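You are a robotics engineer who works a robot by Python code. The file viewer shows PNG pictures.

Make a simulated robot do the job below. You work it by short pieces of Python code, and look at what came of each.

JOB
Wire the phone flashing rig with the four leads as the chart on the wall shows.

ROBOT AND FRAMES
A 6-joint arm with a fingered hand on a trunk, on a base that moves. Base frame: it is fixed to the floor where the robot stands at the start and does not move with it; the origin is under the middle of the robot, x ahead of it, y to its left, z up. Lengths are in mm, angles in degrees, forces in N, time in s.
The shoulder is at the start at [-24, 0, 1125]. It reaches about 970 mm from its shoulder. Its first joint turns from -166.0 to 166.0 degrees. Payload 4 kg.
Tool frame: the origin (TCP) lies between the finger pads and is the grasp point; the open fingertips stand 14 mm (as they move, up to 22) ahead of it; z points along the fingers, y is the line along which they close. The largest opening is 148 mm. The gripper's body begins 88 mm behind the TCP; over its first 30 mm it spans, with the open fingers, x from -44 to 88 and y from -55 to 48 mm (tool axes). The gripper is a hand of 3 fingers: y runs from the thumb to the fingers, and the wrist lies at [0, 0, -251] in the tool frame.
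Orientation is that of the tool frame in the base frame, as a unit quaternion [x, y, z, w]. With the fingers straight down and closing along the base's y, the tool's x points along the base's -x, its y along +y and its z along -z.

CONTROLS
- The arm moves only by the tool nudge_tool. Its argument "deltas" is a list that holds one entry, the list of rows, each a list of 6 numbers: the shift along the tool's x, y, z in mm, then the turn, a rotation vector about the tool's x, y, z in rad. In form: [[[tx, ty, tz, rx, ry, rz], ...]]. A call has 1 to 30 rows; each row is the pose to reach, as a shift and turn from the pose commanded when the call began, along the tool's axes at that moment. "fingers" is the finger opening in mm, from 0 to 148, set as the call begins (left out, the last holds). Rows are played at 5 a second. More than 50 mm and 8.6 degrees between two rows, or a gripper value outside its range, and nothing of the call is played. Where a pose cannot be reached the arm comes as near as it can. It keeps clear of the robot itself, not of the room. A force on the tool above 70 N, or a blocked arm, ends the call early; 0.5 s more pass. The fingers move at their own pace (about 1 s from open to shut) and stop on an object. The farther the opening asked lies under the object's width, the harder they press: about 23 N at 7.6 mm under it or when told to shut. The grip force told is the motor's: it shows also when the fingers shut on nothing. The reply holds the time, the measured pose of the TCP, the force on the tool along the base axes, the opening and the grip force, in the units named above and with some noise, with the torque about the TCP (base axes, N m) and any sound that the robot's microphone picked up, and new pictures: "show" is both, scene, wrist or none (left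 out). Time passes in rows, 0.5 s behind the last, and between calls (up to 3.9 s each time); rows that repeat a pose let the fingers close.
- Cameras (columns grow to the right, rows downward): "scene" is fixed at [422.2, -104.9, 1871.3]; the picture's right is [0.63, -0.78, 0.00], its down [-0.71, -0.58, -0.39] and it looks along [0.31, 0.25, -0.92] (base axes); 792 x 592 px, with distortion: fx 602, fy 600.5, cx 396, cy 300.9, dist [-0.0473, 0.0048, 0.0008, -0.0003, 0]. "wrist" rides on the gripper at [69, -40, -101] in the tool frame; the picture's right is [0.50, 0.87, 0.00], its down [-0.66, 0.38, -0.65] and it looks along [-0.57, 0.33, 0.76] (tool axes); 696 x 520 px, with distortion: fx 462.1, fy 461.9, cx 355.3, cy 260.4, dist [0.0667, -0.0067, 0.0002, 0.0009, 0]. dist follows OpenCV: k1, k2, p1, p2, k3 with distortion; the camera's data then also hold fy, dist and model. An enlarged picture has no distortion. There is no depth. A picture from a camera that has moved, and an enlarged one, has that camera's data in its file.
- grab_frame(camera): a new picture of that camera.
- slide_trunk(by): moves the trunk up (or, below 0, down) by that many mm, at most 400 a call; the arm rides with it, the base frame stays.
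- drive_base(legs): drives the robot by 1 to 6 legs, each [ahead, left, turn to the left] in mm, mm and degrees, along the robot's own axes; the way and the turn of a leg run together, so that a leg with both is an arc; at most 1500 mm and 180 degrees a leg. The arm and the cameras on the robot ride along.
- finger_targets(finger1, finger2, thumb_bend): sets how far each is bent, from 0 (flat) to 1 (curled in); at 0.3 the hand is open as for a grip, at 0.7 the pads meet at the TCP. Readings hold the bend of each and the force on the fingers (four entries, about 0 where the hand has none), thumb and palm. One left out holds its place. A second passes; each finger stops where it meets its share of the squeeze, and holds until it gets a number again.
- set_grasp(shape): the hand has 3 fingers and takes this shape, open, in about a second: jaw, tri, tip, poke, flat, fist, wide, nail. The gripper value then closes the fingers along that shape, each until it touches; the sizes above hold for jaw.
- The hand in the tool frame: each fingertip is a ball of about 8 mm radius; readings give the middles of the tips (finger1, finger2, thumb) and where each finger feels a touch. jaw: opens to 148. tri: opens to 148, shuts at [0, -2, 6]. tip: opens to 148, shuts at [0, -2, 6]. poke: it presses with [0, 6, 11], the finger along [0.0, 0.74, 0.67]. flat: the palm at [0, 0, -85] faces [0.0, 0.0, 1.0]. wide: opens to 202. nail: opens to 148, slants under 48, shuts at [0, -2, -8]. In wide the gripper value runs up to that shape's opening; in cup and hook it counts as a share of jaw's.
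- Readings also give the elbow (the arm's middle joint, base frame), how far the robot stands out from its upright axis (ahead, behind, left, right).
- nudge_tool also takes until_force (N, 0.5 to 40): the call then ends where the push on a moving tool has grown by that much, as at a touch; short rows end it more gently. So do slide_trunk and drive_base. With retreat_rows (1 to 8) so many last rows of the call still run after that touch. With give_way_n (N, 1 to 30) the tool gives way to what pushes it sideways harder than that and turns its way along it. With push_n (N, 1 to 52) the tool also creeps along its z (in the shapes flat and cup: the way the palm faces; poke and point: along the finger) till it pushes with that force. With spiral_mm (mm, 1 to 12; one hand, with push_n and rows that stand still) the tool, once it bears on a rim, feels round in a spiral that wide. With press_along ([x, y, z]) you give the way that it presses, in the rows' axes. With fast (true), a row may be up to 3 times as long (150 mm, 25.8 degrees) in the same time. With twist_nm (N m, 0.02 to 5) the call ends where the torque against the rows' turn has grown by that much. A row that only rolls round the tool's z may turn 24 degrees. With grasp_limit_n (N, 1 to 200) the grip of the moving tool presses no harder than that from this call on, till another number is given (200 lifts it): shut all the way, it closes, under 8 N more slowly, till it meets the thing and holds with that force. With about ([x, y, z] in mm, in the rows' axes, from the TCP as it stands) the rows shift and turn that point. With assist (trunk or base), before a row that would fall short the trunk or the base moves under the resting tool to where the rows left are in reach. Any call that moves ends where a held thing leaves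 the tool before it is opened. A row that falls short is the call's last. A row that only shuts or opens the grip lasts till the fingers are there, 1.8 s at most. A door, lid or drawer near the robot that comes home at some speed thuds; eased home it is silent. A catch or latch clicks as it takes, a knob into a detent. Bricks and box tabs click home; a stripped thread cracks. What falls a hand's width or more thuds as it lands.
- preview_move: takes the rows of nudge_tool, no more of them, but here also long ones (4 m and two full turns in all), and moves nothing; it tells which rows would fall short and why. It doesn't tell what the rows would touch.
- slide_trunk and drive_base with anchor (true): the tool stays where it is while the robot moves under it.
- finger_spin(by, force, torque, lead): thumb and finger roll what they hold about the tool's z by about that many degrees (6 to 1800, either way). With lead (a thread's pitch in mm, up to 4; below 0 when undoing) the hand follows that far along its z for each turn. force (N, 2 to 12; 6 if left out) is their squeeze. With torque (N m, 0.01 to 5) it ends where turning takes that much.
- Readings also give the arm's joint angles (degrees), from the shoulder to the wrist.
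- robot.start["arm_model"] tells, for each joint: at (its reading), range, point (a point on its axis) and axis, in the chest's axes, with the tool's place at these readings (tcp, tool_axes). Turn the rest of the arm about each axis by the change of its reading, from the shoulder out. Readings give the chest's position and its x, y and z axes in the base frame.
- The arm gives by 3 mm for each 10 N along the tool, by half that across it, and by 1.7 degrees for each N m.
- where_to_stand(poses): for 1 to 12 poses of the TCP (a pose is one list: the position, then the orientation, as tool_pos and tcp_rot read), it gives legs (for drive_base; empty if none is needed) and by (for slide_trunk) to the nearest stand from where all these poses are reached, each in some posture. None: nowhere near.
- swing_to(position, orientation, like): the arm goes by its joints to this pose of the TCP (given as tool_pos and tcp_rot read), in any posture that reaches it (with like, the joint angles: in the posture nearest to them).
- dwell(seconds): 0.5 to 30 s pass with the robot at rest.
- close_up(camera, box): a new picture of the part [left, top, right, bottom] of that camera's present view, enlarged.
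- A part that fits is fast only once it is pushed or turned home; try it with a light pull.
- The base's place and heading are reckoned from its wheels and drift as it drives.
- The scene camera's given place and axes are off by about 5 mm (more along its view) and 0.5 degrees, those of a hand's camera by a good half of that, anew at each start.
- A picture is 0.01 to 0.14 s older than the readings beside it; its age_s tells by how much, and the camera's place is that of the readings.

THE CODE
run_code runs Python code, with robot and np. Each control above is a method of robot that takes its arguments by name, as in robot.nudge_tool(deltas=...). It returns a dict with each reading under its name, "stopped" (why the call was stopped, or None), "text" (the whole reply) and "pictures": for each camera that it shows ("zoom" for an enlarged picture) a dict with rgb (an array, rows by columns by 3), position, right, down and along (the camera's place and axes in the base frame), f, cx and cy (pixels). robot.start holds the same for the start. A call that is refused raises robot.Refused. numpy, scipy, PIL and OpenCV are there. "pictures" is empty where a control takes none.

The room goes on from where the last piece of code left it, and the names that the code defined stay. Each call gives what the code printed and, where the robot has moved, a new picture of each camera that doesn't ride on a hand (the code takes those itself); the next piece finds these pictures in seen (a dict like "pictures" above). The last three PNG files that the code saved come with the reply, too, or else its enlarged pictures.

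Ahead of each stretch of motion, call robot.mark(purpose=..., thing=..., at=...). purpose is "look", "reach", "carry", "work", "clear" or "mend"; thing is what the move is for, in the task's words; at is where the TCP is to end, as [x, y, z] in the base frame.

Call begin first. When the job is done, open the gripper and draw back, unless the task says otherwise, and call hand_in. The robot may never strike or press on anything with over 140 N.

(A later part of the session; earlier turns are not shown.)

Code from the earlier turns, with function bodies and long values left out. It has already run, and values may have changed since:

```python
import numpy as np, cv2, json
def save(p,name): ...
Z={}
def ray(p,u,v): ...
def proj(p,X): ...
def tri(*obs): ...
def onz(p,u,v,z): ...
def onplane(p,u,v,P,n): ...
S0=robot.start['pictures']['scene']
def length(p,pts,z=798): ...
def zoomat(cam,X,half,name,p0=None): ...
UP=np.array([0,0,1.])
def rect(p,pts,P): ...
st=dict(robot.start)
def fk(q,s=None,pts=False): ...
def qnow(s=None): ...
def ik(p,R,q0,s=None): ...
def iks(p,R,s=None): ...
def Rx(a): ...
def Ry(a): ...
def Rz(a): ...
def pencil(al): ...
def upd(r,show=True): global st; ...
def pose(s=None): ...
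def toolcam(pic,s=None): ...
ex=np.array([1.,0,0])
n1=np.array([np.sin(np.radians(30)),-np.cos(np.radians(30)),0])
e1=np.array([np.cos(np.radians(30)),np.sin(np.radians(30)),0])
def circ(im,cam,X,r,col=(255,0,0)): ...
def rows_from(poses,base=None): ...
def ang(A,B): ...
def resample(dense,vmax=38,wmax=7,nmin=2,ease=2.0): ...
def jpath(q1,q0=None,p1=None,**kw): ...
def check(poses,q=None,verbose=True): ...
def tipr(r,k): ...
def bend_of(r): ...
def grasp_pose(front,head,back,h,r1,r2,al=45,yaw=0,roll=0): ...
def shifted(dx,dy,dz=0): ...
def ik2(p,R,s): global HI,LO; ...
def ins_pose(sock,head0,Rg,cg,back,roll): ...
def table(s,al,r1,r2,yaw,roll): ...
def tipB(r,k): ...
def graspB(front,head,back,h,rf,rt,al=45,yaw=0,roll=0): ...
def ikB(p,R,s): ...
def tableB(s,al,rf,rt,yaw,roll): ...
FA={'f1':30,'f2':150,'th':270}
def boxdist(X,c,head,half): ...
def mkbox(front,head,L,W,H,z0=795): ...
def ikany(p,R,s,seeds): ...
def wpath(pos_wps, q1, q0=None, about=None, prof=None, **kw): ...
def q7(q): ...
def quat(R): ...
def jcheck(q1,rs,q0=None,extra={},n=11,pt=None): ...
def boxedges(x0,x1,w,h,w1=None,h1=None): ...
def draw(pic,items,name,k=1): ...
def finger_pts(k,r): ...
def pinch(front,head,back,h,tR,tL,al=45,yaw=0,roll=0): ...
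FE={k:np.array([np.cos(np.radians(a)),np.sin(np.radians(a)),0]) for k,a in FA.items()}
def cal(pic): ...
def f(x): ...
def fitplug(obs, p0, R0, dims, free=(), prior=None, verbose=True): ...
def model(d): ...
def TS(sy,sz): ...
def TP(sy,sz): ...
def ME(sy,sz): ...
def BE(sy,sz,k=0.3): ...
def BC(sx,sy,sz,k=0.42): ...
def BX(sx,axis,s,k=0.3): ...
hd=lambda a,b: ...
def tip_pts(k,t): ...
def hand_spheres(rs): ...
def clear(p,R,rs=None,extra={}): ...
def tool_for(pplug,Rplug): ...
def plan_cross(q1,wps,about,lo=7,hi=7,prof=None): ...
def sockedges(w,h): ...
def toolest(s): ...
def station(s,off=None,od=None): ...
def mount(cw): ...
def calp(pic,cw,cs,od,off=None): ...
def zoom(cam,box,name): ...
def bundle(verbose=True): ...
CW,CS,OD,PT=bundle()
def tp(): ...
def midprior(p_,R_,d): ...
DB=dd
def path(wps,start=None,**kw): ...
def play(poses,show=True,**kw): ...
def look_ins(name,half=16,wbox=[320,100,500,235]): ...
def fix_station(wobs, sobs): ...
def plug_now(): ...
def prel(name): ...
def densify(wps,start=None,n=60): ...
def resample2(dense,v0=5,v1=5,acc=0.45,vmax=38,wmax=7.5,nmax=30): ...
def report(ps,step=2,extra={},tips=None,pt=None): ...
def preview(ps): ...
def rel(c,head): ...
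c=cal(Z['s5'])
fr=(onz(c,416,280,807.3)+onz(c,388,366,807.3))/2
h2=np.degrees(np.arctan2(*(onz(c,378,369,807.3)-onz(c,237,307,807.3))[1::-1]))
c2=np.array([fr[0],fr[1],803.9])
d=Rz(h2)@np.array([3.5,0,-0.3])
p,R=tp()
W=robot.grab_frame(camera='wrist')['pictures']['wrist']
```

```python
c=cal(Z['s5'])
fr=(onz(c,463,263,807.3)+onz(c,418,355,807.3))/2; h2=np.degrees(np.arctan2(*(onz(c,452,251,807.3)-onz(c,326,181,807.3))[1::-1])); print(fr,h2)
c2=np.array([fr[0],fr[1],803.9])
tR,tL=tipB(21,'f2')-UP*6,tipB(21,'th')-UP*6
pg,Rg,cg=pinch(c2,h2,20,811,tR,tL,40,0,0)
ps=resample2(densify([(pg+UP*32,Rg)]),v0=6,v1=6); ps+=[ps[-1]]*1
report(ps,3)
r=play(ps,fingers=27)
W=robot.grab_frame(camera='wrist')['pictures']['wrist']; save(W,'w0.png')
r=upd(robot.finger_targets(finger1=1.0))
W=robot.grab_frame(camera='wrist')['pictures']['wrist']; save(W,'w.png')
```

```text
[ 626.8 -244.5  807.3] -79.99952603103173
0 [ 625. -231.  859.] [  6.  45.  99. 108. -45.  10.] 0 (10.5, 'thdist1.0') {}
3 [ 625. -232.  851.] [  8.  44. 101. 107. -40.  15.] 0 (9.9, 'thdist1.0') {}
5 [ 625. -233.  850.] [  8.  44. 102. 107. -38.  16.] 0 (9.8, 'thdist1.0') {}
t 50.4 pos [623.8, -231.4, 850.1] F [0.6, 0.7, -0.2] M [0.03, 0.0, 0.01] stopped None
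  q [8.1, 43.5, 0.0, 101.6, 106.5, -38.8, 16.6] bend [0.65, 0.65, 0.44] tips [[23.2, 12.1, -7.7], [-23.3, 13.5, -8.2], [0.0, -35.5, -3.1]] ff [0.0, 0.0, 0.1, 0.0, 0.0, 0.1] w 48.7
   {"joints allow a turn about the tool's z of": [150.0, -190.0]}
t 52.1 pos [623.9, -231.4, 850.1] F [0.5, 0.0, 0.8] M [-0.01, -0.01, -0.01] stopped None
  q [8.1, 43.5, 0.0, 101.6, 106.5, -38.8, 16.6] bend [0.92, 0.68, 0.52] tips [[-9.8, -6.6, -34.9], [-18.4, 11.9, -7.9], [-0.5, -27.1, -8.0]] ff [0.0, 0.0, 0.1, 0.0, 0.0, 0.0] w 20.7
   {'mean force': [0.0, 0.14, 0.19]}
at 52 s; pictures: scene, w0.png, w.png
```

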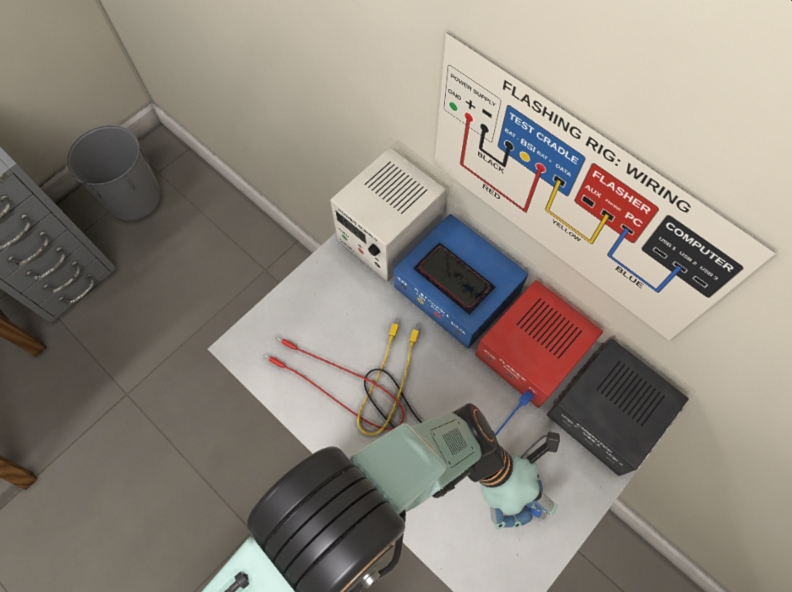

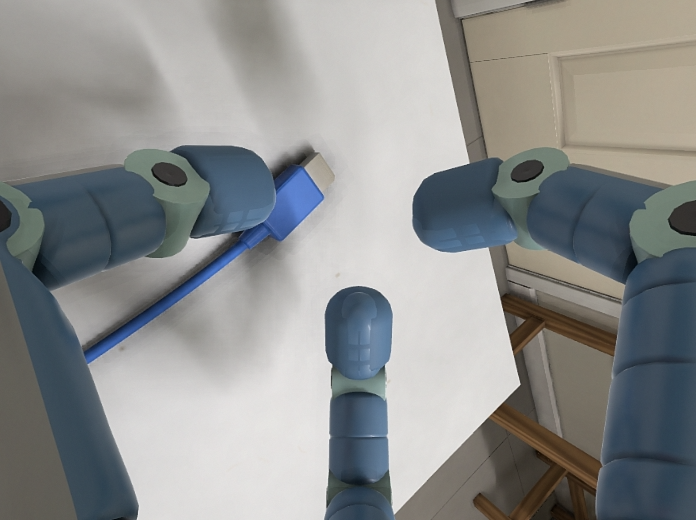

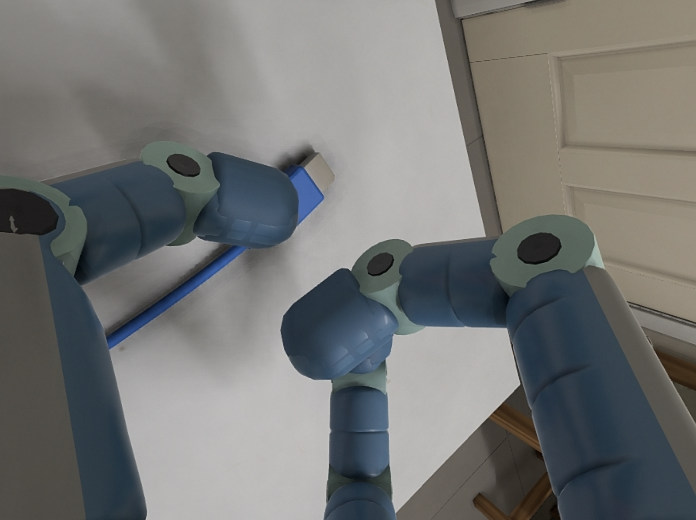

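```python
tR,tL=np.array(st['fingertips'][1]),np.array(st['fingertips'][2])
pg,Rg,cg=pinch(c2,h2,20,811,tR,tL,41,0,0)
r=play(resample2(densify([(pg+UP*16,Rg)]),v0=4,v1=4))
W=robot.grab_frame(camera='wrist')['pictures']['wrist']; W['cam']='wrist'; W['st']=st; save(W,'w.png')
s=zoomat('scene',c2+UP*20+np.array([0,25,0]),36,'s5',cal(S0)); print(rel(c2,h2))
```

```text
t 53.5 pos [622.9, -240.3, 827.9] F [0.3, 0.2, -0.6] M [-0.01, 0.01, 0.01] stopped None
  q [8.8, 46.5, 0.0, 100.8, 103.2, -38.3, 24.9] bend [1.0, 0.68, 0.51] tips [[-18.5, -10.0, -45.9], [-18.4, 11.9, -7.9], [-0.5, -27.1, -8.0]] ff [0.0, 0.0, 0.0, 0.1, 0.0, 0.0] w 29.3
   {"joints allow a turn about the tool's z of": [140.0, -190.0]}
[[-50.9, -1.6, 45.2], [-19.0, -21.5, 22.5], [-19.2, 21.4, 22.3]]
at 54 s; pictures: scene, w.png, s5.png
```

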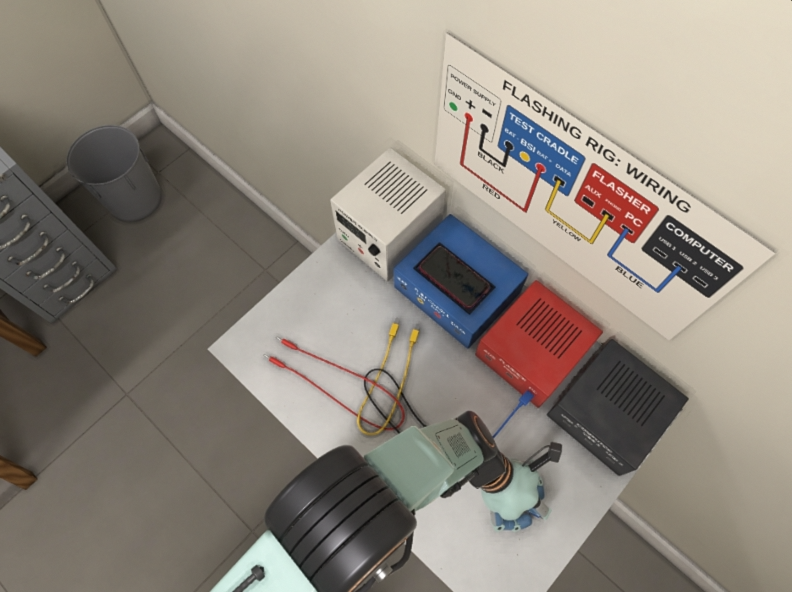

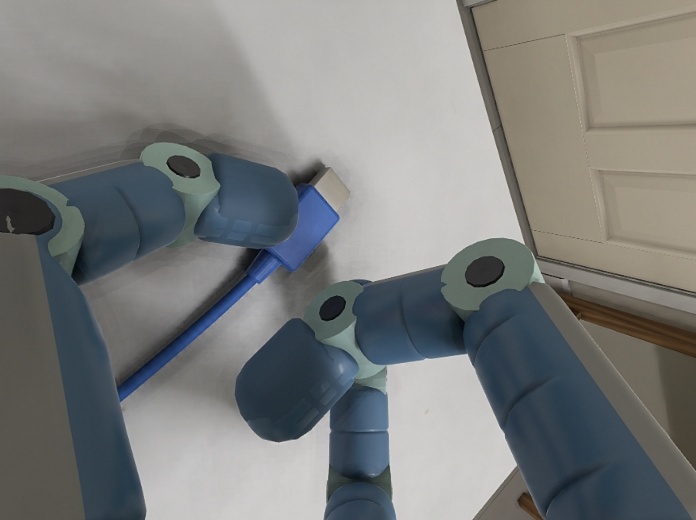

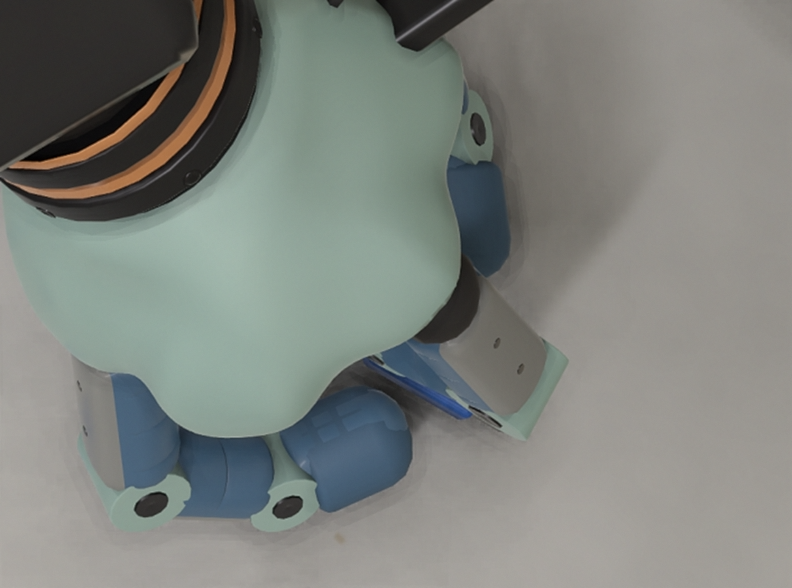

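```python
def intool(pic):
    o=dict(pic); m,M=mount(CW); o['position']=m; o['right'],o['down'],o['along']=M.T; return o
TC=intool(W)
print('th DIP',onplane(TC,183,165,ex*9,ex),'PIP',onplane(TC,18,212,ex*9.7,ex))
for nm,u,v,hw in [('f1 PIP',485,271,9.7),('f1 DIP',333,307,9)]:
    X=onplane(TC,u,v,n1*hw,n1); print(nm,round(X@e1,1),round(X[2],1))
r=upd(robot.finger_targets(thumb_bend=0.545)); print(rel(c2,h2))
W=robot.grab_frame(camera='wrist')['pictures']['wrist']; W['cam']='wrist'; W['st']=st; save(W,'w.png')
```

```text
th DIP [  9.  -46.6 -17.8] PIP [  9.7 -61.9 -46.3]
f1 PIP 30.5 -41.5
f1 DIP -1.5 -34.5
t 54.4 pos [623.0, -240.2, 828.2] F [-0.2, -0.4, -0.3] M [0.04, 0.01, -0.04] stopped None
  q [8.8, 46.5, 0.0, 100.8, 103.2, -38.3, 24.9] bend [1.0, 0.68, 0.55] tips [[-18.5, -10.0, -45.9], [-18.4, 11.9, -7.9], [0.4, -26.8, -2.2]] ff [0.0, 0.1, 0.0, 0.1, 0.0, 0.0] w 35.2
   {'mean force': [-0.07, -0.21, 0.06]}
[[-50.9, -1.6, 45.4], [-19.1, -21.5, 22.7], [-14.8, 21.5, 18.8]]
at 54 s; pictures: scene, w.png
```

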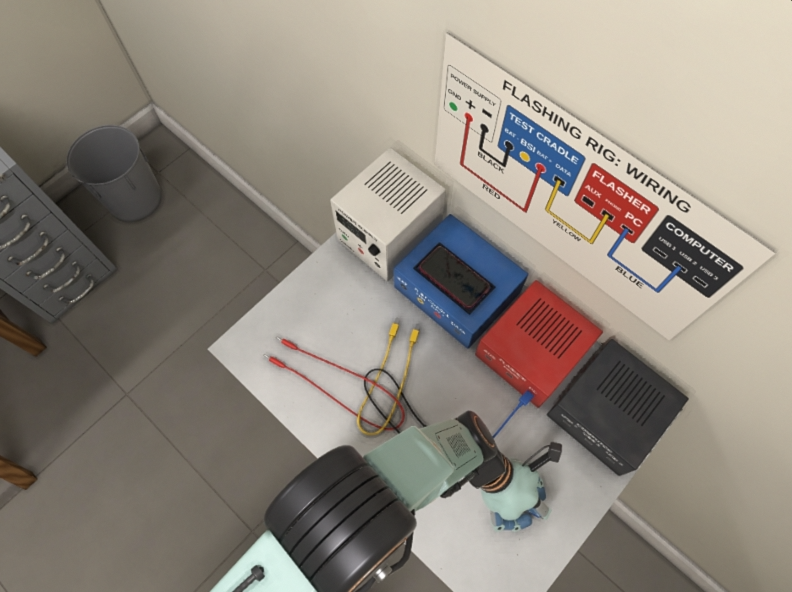

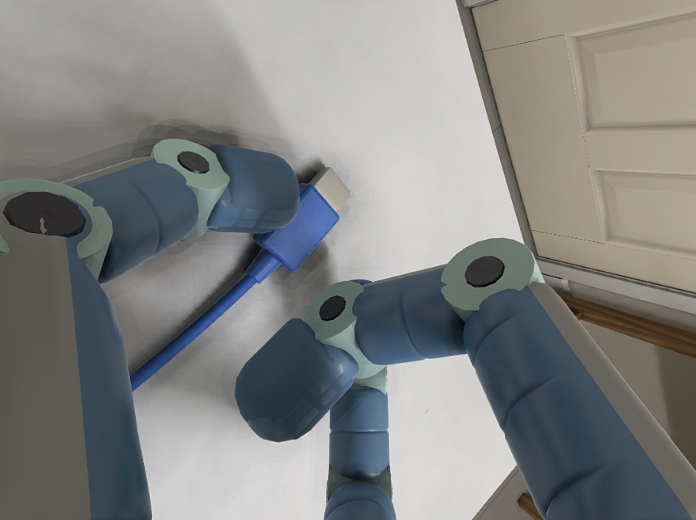

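```python
tR,tL=tipB(20,'f2')-UP*14,tipB(22,'th')-UP*14
pg,Rg,cg=pinch(c2,h2,20.5,808.5,tR,tL,41,0,0)
ps=resample2(densify([(pg+UP*14,Rg)]),v0=1,v1=1); ps+=[ps[-1]]*max(0,7-len(ps))
r=play(ps,fingers=22); print(r['shape'],rel(c2,h2))
W=robot.grab_frame(camera='wrist')['pictures']['wrist']; W['cam']='wrist'; W['st']=st; save(W,'w.png')
```

```text
t 56.4 pos [624.2, -239.0, 823.9] F [-0.5, 0.3, -0.4] M [-0.02, -0.03, -0.01] stopped None
  q [8.5, 47.2, 0.0, 100.6, 101.9, -38.4, 23.5] bend [0.7, 0.69, 0.57] tips [[16.0, 9.4, -7.7], [-18.0, 9.7, -8.7], [0.0, -18.7, -7.6]] ff [0.1, 0.0, 0.1, 0.0, 0.1, 0.1] w 21.2
   {"joints allow a turn about the tool's z of": [150.0, -190.0]}
nail [[2.8, -2.1, 37.9], [-20.4, -18.3, 18.9], [-17.8, 15.2, 19.9]]
at 56 s; pictures: scene, w.png
```

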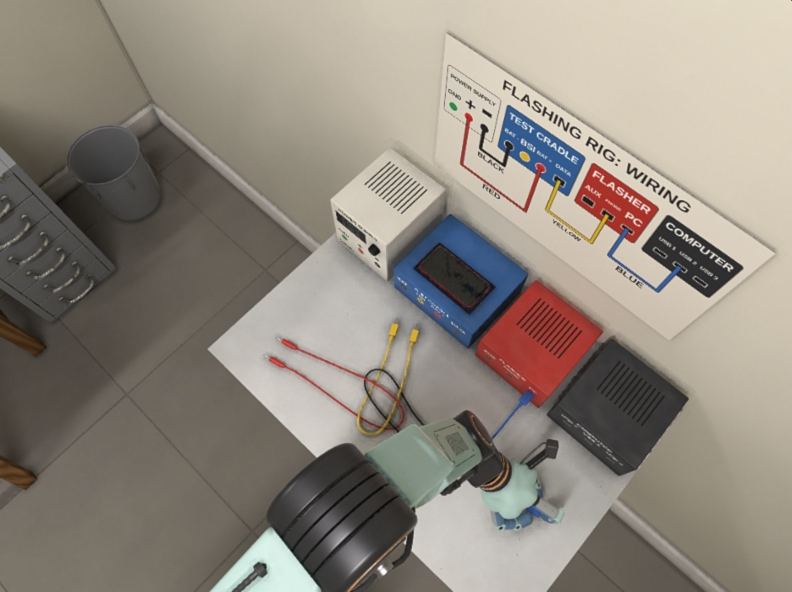

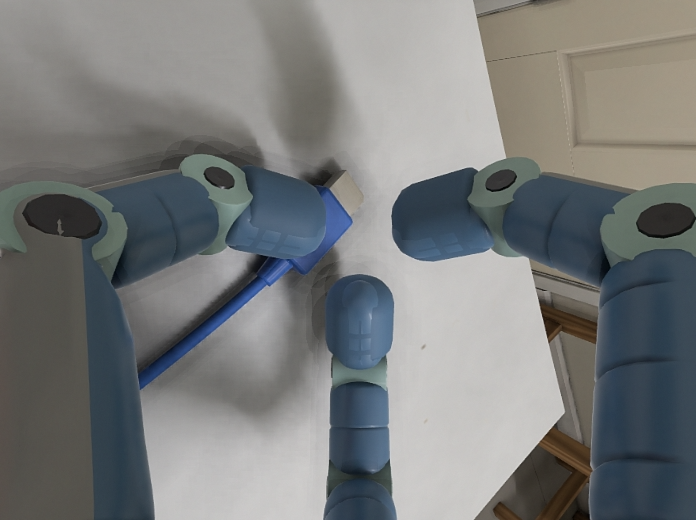

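```python
w=zoom('wrist',[250,140,410,300],'w5'); Rp2=Rz(h2)@Rx(90)
draw(cal(w),[(model(DB),c2,Rp2)],'o.png')
print('th DIP',onplane(TC,219,177,ex*9,ex),'PIP',onplane(TC,62,216,ex*9.7,ex))
```

```text
th DIP [  9.  -39.4 -16.4] PIP [  9.7 -57.4 -44. ]
at 56 s; pictures: w5.png, o.png
```

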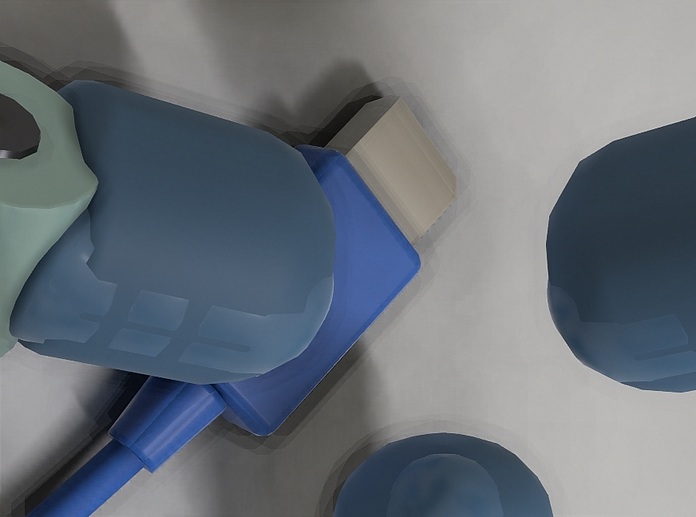

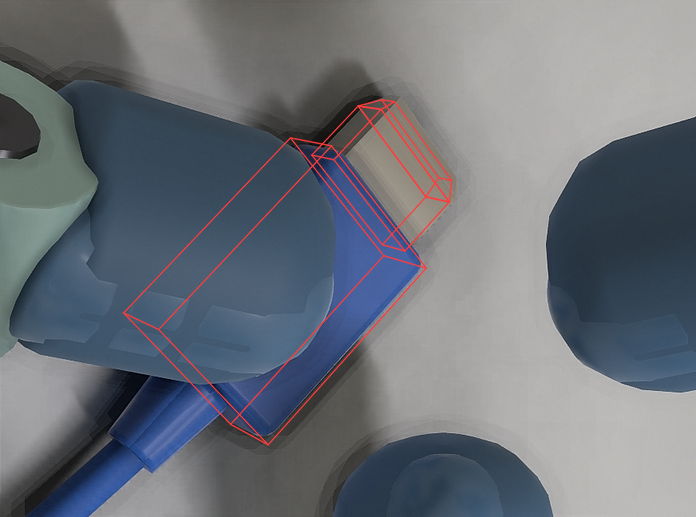

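```python
tR,tL=tipB(21.5,'f2')-UP*14,tipB(21,'th')-UP*14
pg,Rg,cg=pinch(c2-Rz(h2)[:,1]*0.3,h2,20,805.5,tR,tL,41,0,0)
p,R=tp(); print(p-pg)
ps=resample2(densify([(pg+UP*12,Rg),(pg,Rg)]),v0=1.2,v1=1.5,acc=.3)
r=play(ps,fingers=26,until_force=3); print(rel(c2,h2))
p,R=tp(); dn=[float(x) for x in R.T@(-UP)]
r=upd(robot.nudge_tool(deltas=[[[0,0,0,0,0,0]]*4],fingers=10,grasp_limit_n=12,push_n=3,press_along=dn)); print(rel(c2,h2))
w=zoom('wrist',[250,140,410,300],'w5'); s=zoomat('scene',c2,25,'s5',cal(S0))
```

```text
[-1.7 -0.6 17.1]
t 58.7 pos [626.6, -237.9, 812.4] F [0.1, -0.6, 0.9] M [0.02, -0.06, -0.05] stopped stopped in row 9: the force on the tool changed by as much as was asked; the commanded pose now lies on the row's line, as far along as the tool got
  q [8.3, 48.9, 0.0, 99.3, 101.9, -38.5, 21.3] bend [0.68, 0.68, 0.56] tips [[18.4, 9.7, -8.3], [-17.8, 11.1, -7.9], [0.4, -20.9, -8.5]] ff [0.0, 0.0, 0.0, 0.1, 1.0, 0.0] w 25.6
   {'touch': [None, None, [-5.0, -45.2, -8.5]], "joints allow a turn about the tool's z of": [150.0, -190.0], 'stopped in row 9': "the force on the tool changed by as much as was asked; the commanded pose now lies on the row's line, as far along as the tool got"}
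[[3.4, 2.3, 28.4], [-19.4, -17.3, 8.1], [-20.2, 19.5, 8.2]]
t 61.0 pos [626.2, -237.4, 810.0] F [-0.5, -0.2, 3.2] M [0.02, -0.01, -0.05] stopped None
  q [8.3, 49.2, 0.0, 99.2, 101.8, -38.7, 21.5] bend [0.75, 0.73, 0.59] tips [[7.4, 4.0, -11.9], [-7.5, 10.7, -10.8], [0.7, -15.6, -8.4]] ff [0.0, 6.8, 0.0, 0.1, 6.9, 0.0] w 12.6
   {'mean force': [-0.02, 0.15, 3.06], 'touch': [None, [-4.9, 5.1, -3.3], [-3.4, -10.4, -2.7]], "joints allow a turn about the tool's z of": [150.0, -190.0]}
[[-8.6, 1.0, 20.8], [-15.0, -12.3, 13.8], [-18.1, 14.5, 7.8]]
at 61 s; pictures: scene, w5.png, s5.png
```

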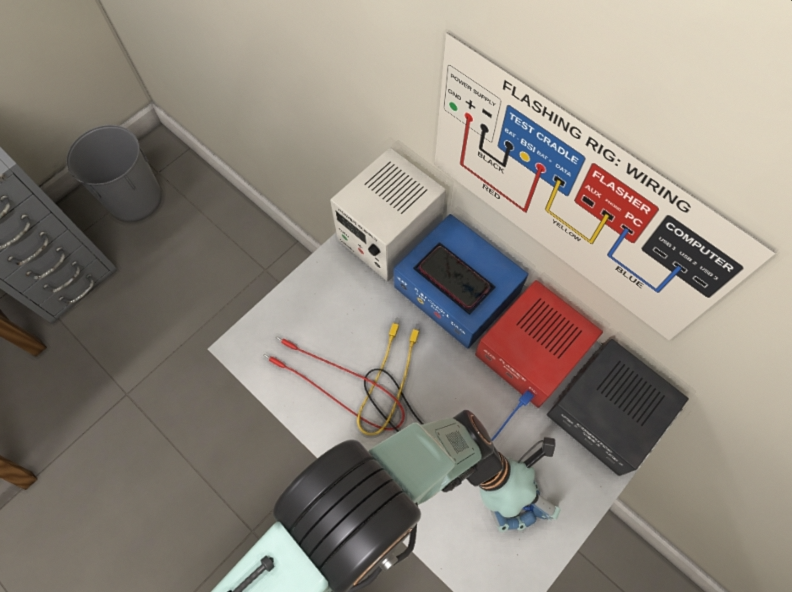

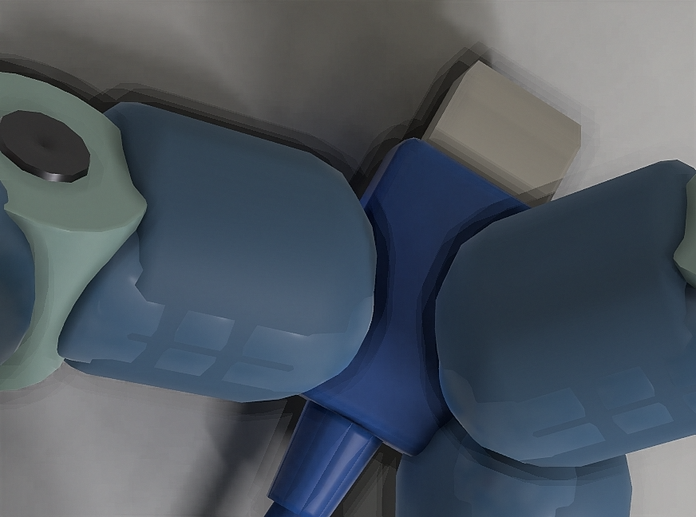

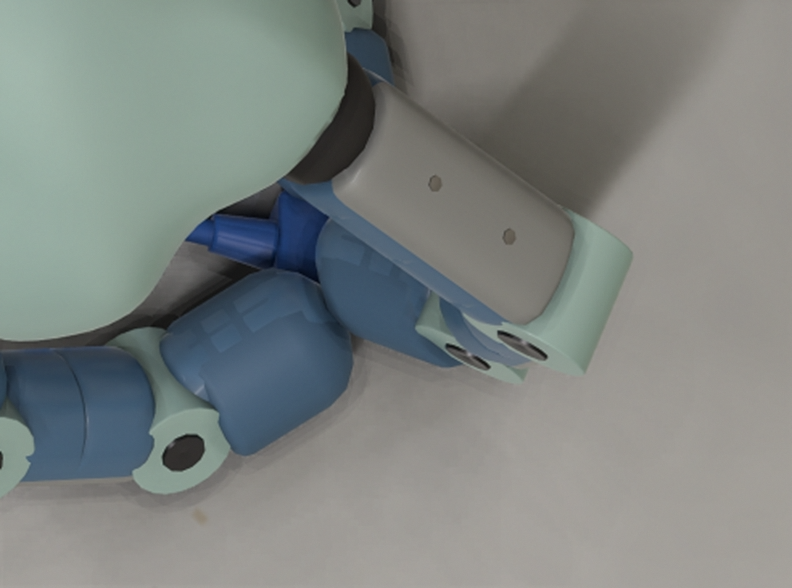

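```python
cw=cal(Z['w5']); cs=cal(Z['s5']); p,R=tp()
o=[(cw,'pt',TP(1,-1),(480,61),.2),(cw,'pt',TP(1,1),(581,124),.2),(cw,'ln',ME(1,-1),(425,139),.15),(cw,'ln',ME(1,-1),(462,80),.2),(cw,'ln',ME(1,1),(552,200),.15),(cw,'ln',ME(1,1),(579,150),.15),
(cw,'ln',BX(1,'z',1),(425,141),.15),(cw,'ln',BX(1,'z',1),(525,207),.15),(cw,'ln',BE(1,-1),(400,152),.3),(cw,'ln',BE(1,-1),(370,197),.3),
(cw,'ln',BX(-1,'z',1),(310,392),.3),(cw,'ln',BX(-1,'z',1),(410,447),.3),(cw,'ln',BE(1,1),(440,428),.2),(cw,'pt',lambda d:(-d['L']-10,0,0),(301,513),.4),
(cs,'pt',lambda d:(-d['L']-10,0,0),(214,231),.4),(cs,'pt',BC(-1,1,-1),(280,192),.5)]
pp,Rp,dd=fitplug(o,c2+UP*3,Rz(h2+15)@Rx(70),DB)
draw(cw,[(model(DB),pp,Rp)],'o.png'); draw(cs,[(model(DB),pp,Rp)],'o2.png')
HP_,HR_=R.T@(pp-p),R.T@Rp
def inplug(): print('tips',[(HR_.T@(np.array(t)-HP_)).round(1).tolist() for t in st['fingertips']],'touch',[(HR_.T@(np.array(t)-HP_)).round(1).tolist() for t in st.get('touch',[]) if t],'tool z',HR_[2].round(2).tolist())
inplug()
```

```text
res [ 0.5 -0.3 -0.4  0.6  0.2  1.   0.3 -0.7 -0.6  0.6 -0.8  0.1  1.4  0.7
  2.4 -3.3 -0.6 -2.5  1.   1.5 -0.8] 
sd [0.3 0.2 0.4 2.4 0.4 1.2] 
p [ 631.3 -246.7  807.2] yaw,pitch,roll [-62.7  -2.3  64.2] {}
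tips [[-11.7, 16.1, 7.6], [-22.1, 5.5, 14.5], [-17.3, 11.4, -12.1]] touch [[-16.2, 1.8, 7.7], [-16.5, 3.9, -7.7]] tool z [0.6, -0.79, -0.16]
at 61 s; pictures: o.png, o2.png
```

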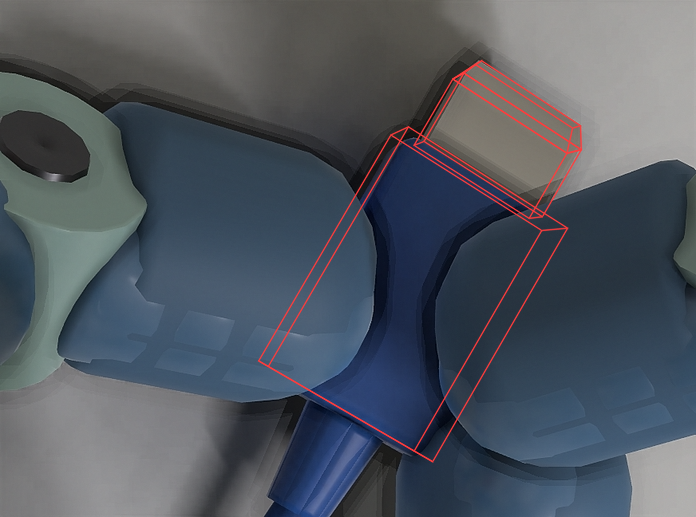

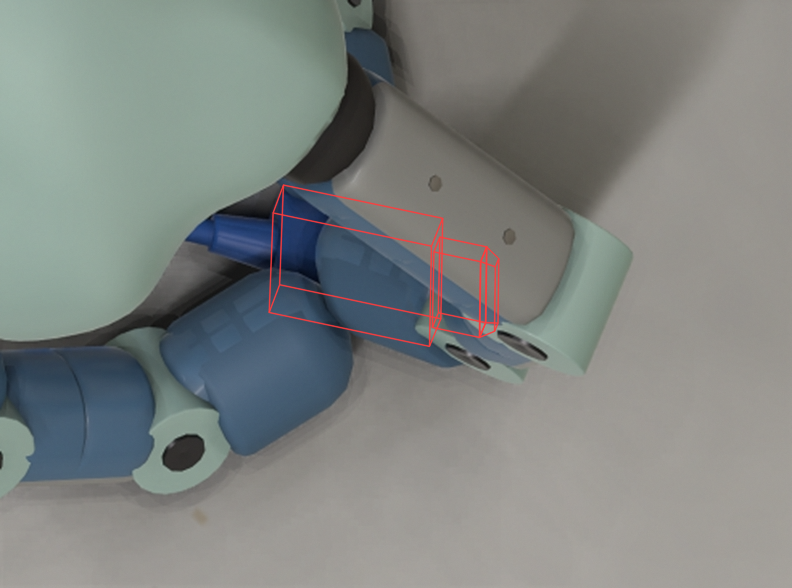

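```python
def tip_pts(k,t):
    t=np.array(t,float); r=t@FE[k]; lat=t-FE[k]*r; lat[2]=0; zz=UP
    if t[2]<-25: J=[(37,-90),(30.5,-41.5),(-1.5,-34.5),(r,t[2])] if k!='th' else [(37,-90),(24,-39),(-9,-32),(r,t[2])]
    else:
        a=(6-t[2])/14
        pip=np.array([48.3+.6*(r-16),-41.5-.16*(r-16)])*(1-a)+a*np.array([57.4+.55*(r-18.7),-44-.27*(r-18.7)])
        dip=np.array([34.3+.9*(r-16),-10.5-.06*(r-16)])*(1-a)+a*np.array([39.4+.87*(r-18.7),-16.4-.15*(r-18.7)])
        J=[(37,-90),pip,dip,(r,t[2])]
    P=[FE[k]*j[0]+zz*j[1] for j in J]
    return [x+lat*(x[2]+90)/(t[2]+90) for x in P]
def hand_spheres(rs):
    S=[]
    for i,k in enumerate(FA):
        P=tip_pts(k,rs[i]); rad=[(12,11.5),(10.5,10.1),(9,8.7)]
        for i,nm in enumerate(['prox','mid','dist']):
            for s in np.linspace(0,1,6): S.append((P[i]*(1-s)+P[i+1]*s,rad[i][0]*(1-s)+rad[i][1]*s,f'{k}{nm}{s:.1f}'))
    for z,rr in[(-95,38),(-110,38),(-126,38),(-150,32),(-180,35),(-215,42),(-251,50)]:
        for a in range(0,360,15): S.append((np.array([rr*np.cos(np.radians(a)),rr*np.sin(np.radians(a)),z]),10,f'body{z}'))
    S.append((np.array([76,-44,-110.]),24,'cam'))
    return S
NT=lambda r,k: tipB(r,k)-UP*14
for al in (41,34,31,28):
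    pg,Rg,cg=pinch(c2,h2,20,809,NT(21,'f2'),NT(21,'th'),al,0,0); print(al,clear(pg,Rg,[NT(21,k) for k in FA]),ikany(pg,Rg,st,[qnow()]))
pg,Rg,cg=pinch(c2,h2+3,20,809,NT(21,'f2'),NT(21,'th'),31,0,0)
p,R=tp()
ps=[(p,R),(p+UP*1,R),(p+UP*3,R)]+resample2(densify([(pg+UP*15,Rg)],start=(p+UP*3,R)),v0=12,v1=12)
r=play(ps,fingers=27)
w=zoom('wrist',[250,140,410,300],'w5'); s=zoomat('scene',c2,25,'s5',cal(S0))
draw(cal(w),[(model(DB),c2,Rp2)],'o.png')
```

```text
41 {'table': [(-1.2, 'f2mid1.0'), (-1.2, 'thmid1.0'), (-0.1, 'f2dist0.0'), (-0.1, 'thdist0.0')]} [([8, 49, 99, 101, -38, 22], 0)]
34 {'table': [(0.3, 'f2dist1.0'), (0.3, 'thdist1.0'), (0.4, 'f2mid1.0'), (0.4, 'thmid1.0')]} [([11, 48, 98, 111, -33, 11], 0)]
31 {'table': [(0.3, 'f2dist1.0'), (0.3, 'thdist1.0'), (1.1, 'f2mid1.0'), (1.1, 'thmid1.0')]} [([12, 47, 98, 117, -31, 5], 0)]
28 {'table': [(0.3, 'f2dist1.0'), (0.3, 'thdist1.0'), (1.8, 'f2mid1.0'), (1.8, 'thmid1.0')]} [([13, 47, 97, 123, -29, -2], 0)]
t 63.4 pos [625.8, -237.8, 820.6] F [0.1, 0.0, 0.2] M [0.0, 0.01, -0.01] stopped None
  q [12.6, 45.0, 0.0, 99.6, 116.4, -29.4, 1.5] bend [0.68, 0.68, 0.56] tips [[17.5, 10.5, -7.6], [-19.3, 11.8, -8.6], [-0.1, -21.6, -7.7]] ff [0.0, 0.0, 0.1, 0.0, 0.0, 0.0] w 27.0
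   {"joints allow a turn about the tool's z of": [170.0, -170.0]}
at 63 s; pictures: scene, w5.png, s5.png, o.png
```

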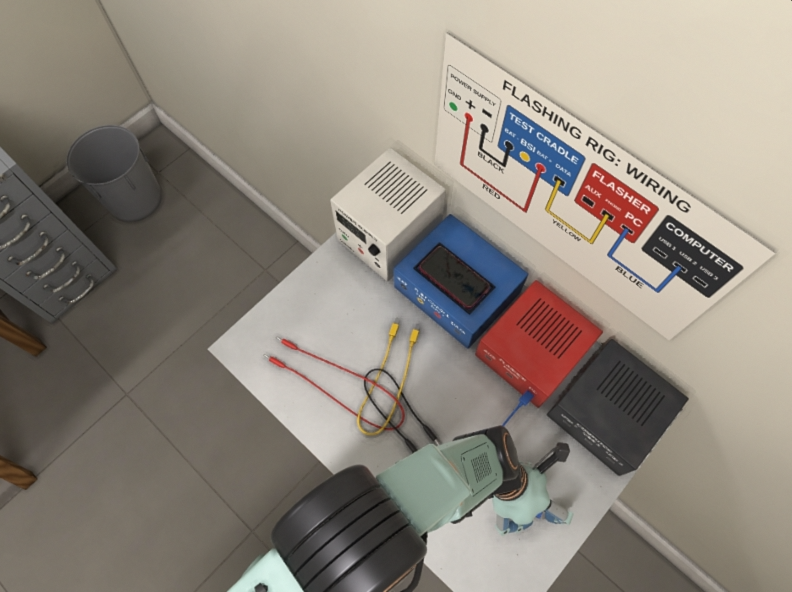

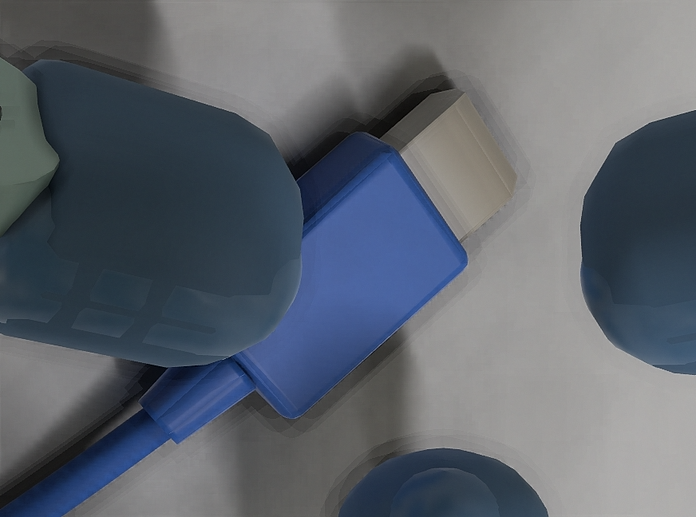

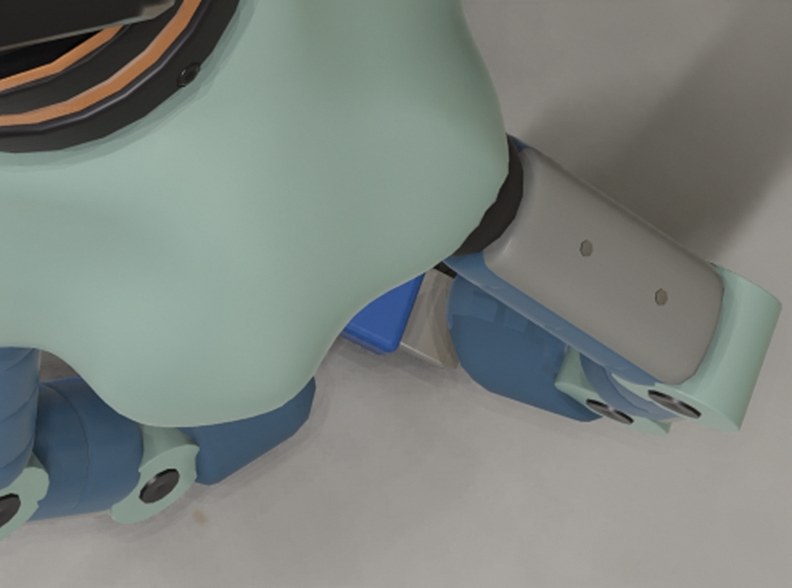

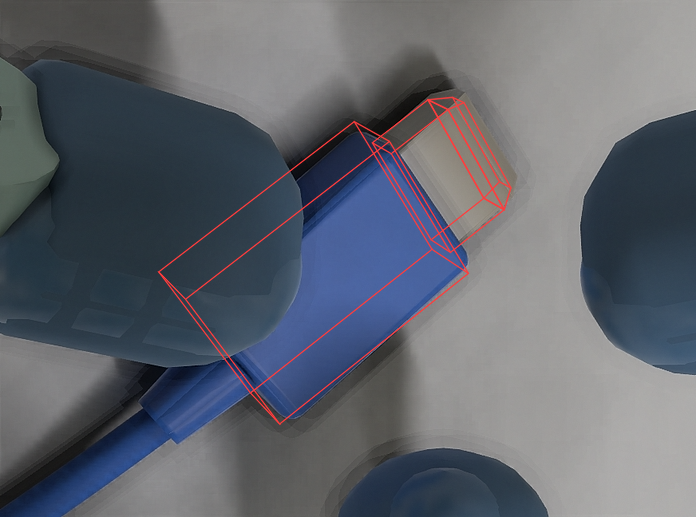

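```python
h2=-77.3; c2=c2+np.array([0.5,-0.3,0]); print(rel(c2,h2))
pg,Rg,cg=pinch(c2,h2,20,805,st['fingertips'][1],st['fingertips'][2],31,0,0)
ps=resample2(densify([(pg+UP*10,Rg),(pg,Rg)]),v0=2.5,v1=1.2,acc=.25)
r=play(ps,until_force=3); print(rel(c2,h2))
p,R=tp(); dn=[float(x) for x in R.T@(-UP)]
r=upd(robot.nudge_tool(deltas=[[[0,0,0,0,0,0]]*3],fingers=10,grasp_limit_n=14,push_n=3,press_along=dn)); print(rel(c2,h2))
w=zoom('wrist',[250,140,410,300],'w5'); s=zoomat('scene',c2,25,'s5',cal(S0))
```

```text
[[6.6, -0.4, 34.0], [-20.6, -20.4, 19.0], [-20.6, 18.2, 17.9]]
t 65.5 pos [627.3, -238.6, 808.5] F [-0.2, 0.0, 0.7] M [0.0, 0.01, -0.02] stopped stopped in row 8: the force on the tool changed by as much as was asked; the commanded pose now lies on the row's line, as far along as the tool got
  q [12.7, 46.3, 0.0, 100.2, 111.0, -27.4, 7.9] bend [0.68, 0.68, 0.57] tips [[17.5, 10.5, -7.6], [-18.5, 11.2, -8.7], [-0.8, -21.4, -7.7]] ff [0.1, 0.8, 0.1, 0.0, 0.0, 0.0] w 26.1
   {'touch': [None, [-22.8, 8.0, -1.0], None], "joints allow a turn about the tool's z of": [160.0, -180.0], 'stopped in row 8': "the force on the tool changed by as much as was asked; the commanded pose now lies on the row's line, as far along as the tool got"}
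[[7.3, 0.6, 21.4], [-19.5, -17.9, 6.0], [-20.1, 19.2, 5.6]]
t 67.8 pos [627.2, -238.5, 806.4] F [-0.1, -0.5, 3.6] M [0.04, -0.01, 0.02] stopped None
  q [12.8, 46.6, 0.0, 100.0, 110.6, -27.3, 8.3] bend [0.76, 0.71, 0.59] tips [[6.4, 3.6, -11.6], [-11.3, 10.0, -8.5], [0.0, -16.3, -7.5]] ff [0.0, 10.6, 0.0, 0.0, 10.1, 0.1] w 12.9
   {'mean force': [-0.37, -0.07, 4.04], 'touch': [None, [-8.3, 4.5, -3.2], [-4.1, -10.8, -2.1]], "joints allow a turn about the tool's z of": [160.0, -180.0]}
[[-5.6, 1.0, 16.2], [-14.3, -13.3, 6.9], [-16.9, 15.2, 5.0]]
at 68 s; pictures: scene, w5.png, s5.png
```

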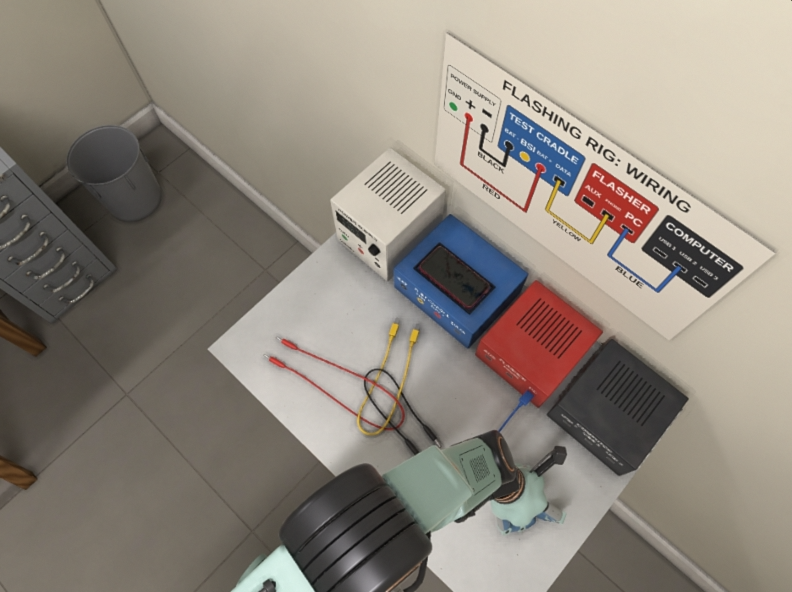

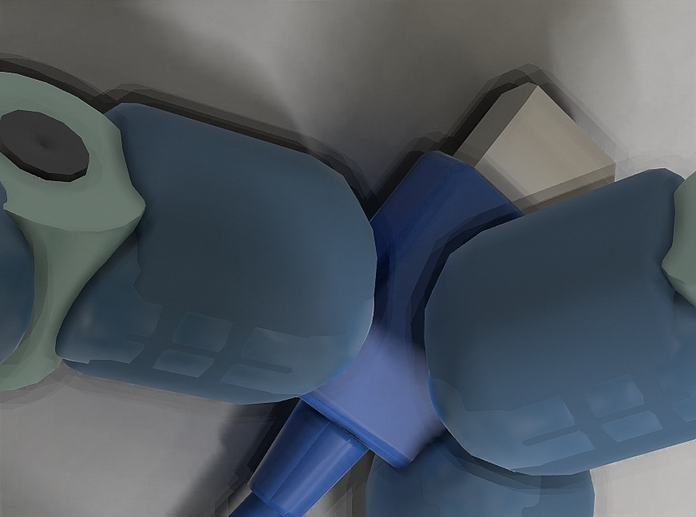

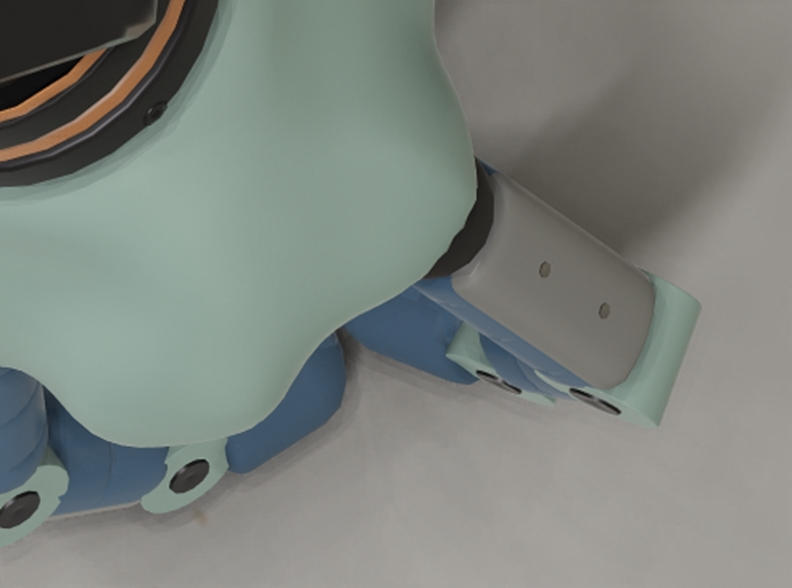

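```python
cw=cal(Z['w5']); p,R=tp()
def tprior(p_,R_,d):
    t=[R_.T@(p+R@np.array(x)-p_) for x in st['touch'] if x]; return [(t[0][2]+t[1][2])/2/0.5]
o=[(cw,'pt',TP(1,-1),(537,84),.2),(cw,'pt',TP(1,1),(615,162),.2),(cw,'ln',ME(1,-1),(478,166),.15),(cw,'ln',ME(1,-1),(515,116),.2),(cw,'ln',ME(-1,-1),(455,153),.15),(cw,'ln',ME(-1,-1),(500,99),.15),(cw,'pt',TP(-1,-1),(527,82),.3),
(cw,'ln',BX(1,'z',1),(478,170),.15),(cw,'ln',BX(1,'z',1),(520,213),.15),(cw,'ln',BE(-1,-1),(418,160),.2),(cw,'ln',BE(-1,-1),(372,219),.2),
(cw,'ln',BX(-1,'z',1),(315,398),.3),(cw,'ln',BX(-1,'z',1),(392,456),.3),(cw,'ln',BE(1,1),(440,435),.2),(cw,'pt',lambda d:(-d['L']-10,0,0),(274,505),.4)]
pp,Rp,dd=fitplug(o,c2+UP*1,Rz(h2+8)@Rx(85),DB,prior=tprior)
draw(cw,[(model(DB),pp,Rp)],'o.png')
HP_,HR_=R.T@(pp-p),R.T@Rp; inplug()
```

```text
res [ 2.5  1.9 -0.3  0.2  0.6 -0.5  0.6  1.3  0.6  0.2 -0.7  0.6 -1.3 -1.7
  0.3  0.8  2.6 -1.6 -0.1 -1.5] 
sd [0.3 0.2 0.5 1.5 0.6 1.1] 
p [ 631.3 -247.7  805.9] yaw,pitch,roll [-64.8  -0.9  91.8] {}
tips [[-9.7, 14.4, 0.3], [-21.4, 5.7, 12.6], [-17.8, 2.9, -15.7]] touch [[-17.6, 1.0, 7.1], [-17.2, -2.1, -8.5]] tool z [0.5, -0.86, 0.11]
at 68 s; pictures: o.png
```

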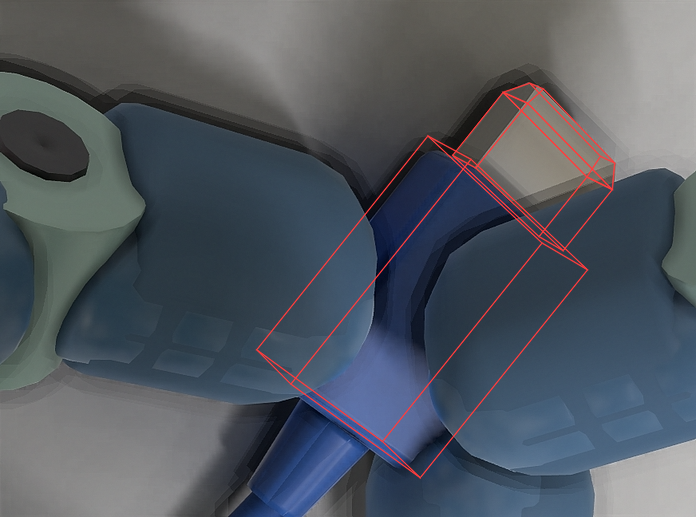

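```python
robot.mark(purpose='carry',thing='blue lead to computer USB 2',at=[725,-235,850])
p,R=tp()
r=play([(p+UP*d,R) for d in (3,8,15,23,31,37,40)])
w=zoom('wrist',[250,140,410,300],'w5')
if not r['stopped'] and r['finger forces'][1]>5:
    r=upd(robot.finger_targets(finger1=1.0))
    w=zoom('wrist',[250,140,410,300],'w6')
```

```text
t 69.8 pos [627.3, -238.5, 846.0] F [-0.6, 0.3, 0.5] M [0.03, 0.02, 0.02] stopped None
  q [12.8, 41.7, 0.0, 101.4, 116.7, -28.8, 1.3] bend [0.76, 0.71, 0.59] tips [[6.2, 2.9, -14.0], [-14.0, 7.6, -7.5], [-0.1, -15.9, -6.6]] ff [0.1, 9.7, 0.1, 0.0, 9.8, 0.1] w 12.5
   {'touch': [None, [-12.1, 1.3, -2.0], [-3.9, -12.5, -1.0]], "joints allow a turn about the tool's z of": [170.0, -170.0]}
t 70.8 pos [627.4, -238.4, 845.9] F [-0.2, -0.6, 0.2] M [0.01, -0.02, -0.01] stopped None
  q [12.8, 41.7, 0.0, 101.4, 116.7, -28.8, 1.3] bend [0.88, 0.71, 0.59] tips [[-7.7, -5.5, -26.7], [-14.0, 7.6, -7.5], [-0.1, -15.9, -6.6]] ff [0.0, 8.6, 0.1, 0.0, 8.6, 0.1] w 9.4
   {'mean force': [-0.07, -0.14, -0.42], 'touch': [None, [-11.6, 1.8, -1.1], [-3.8, -11.5, -2.2]]}
at 71 s; pictures: scene, w5.png, w6.png
```

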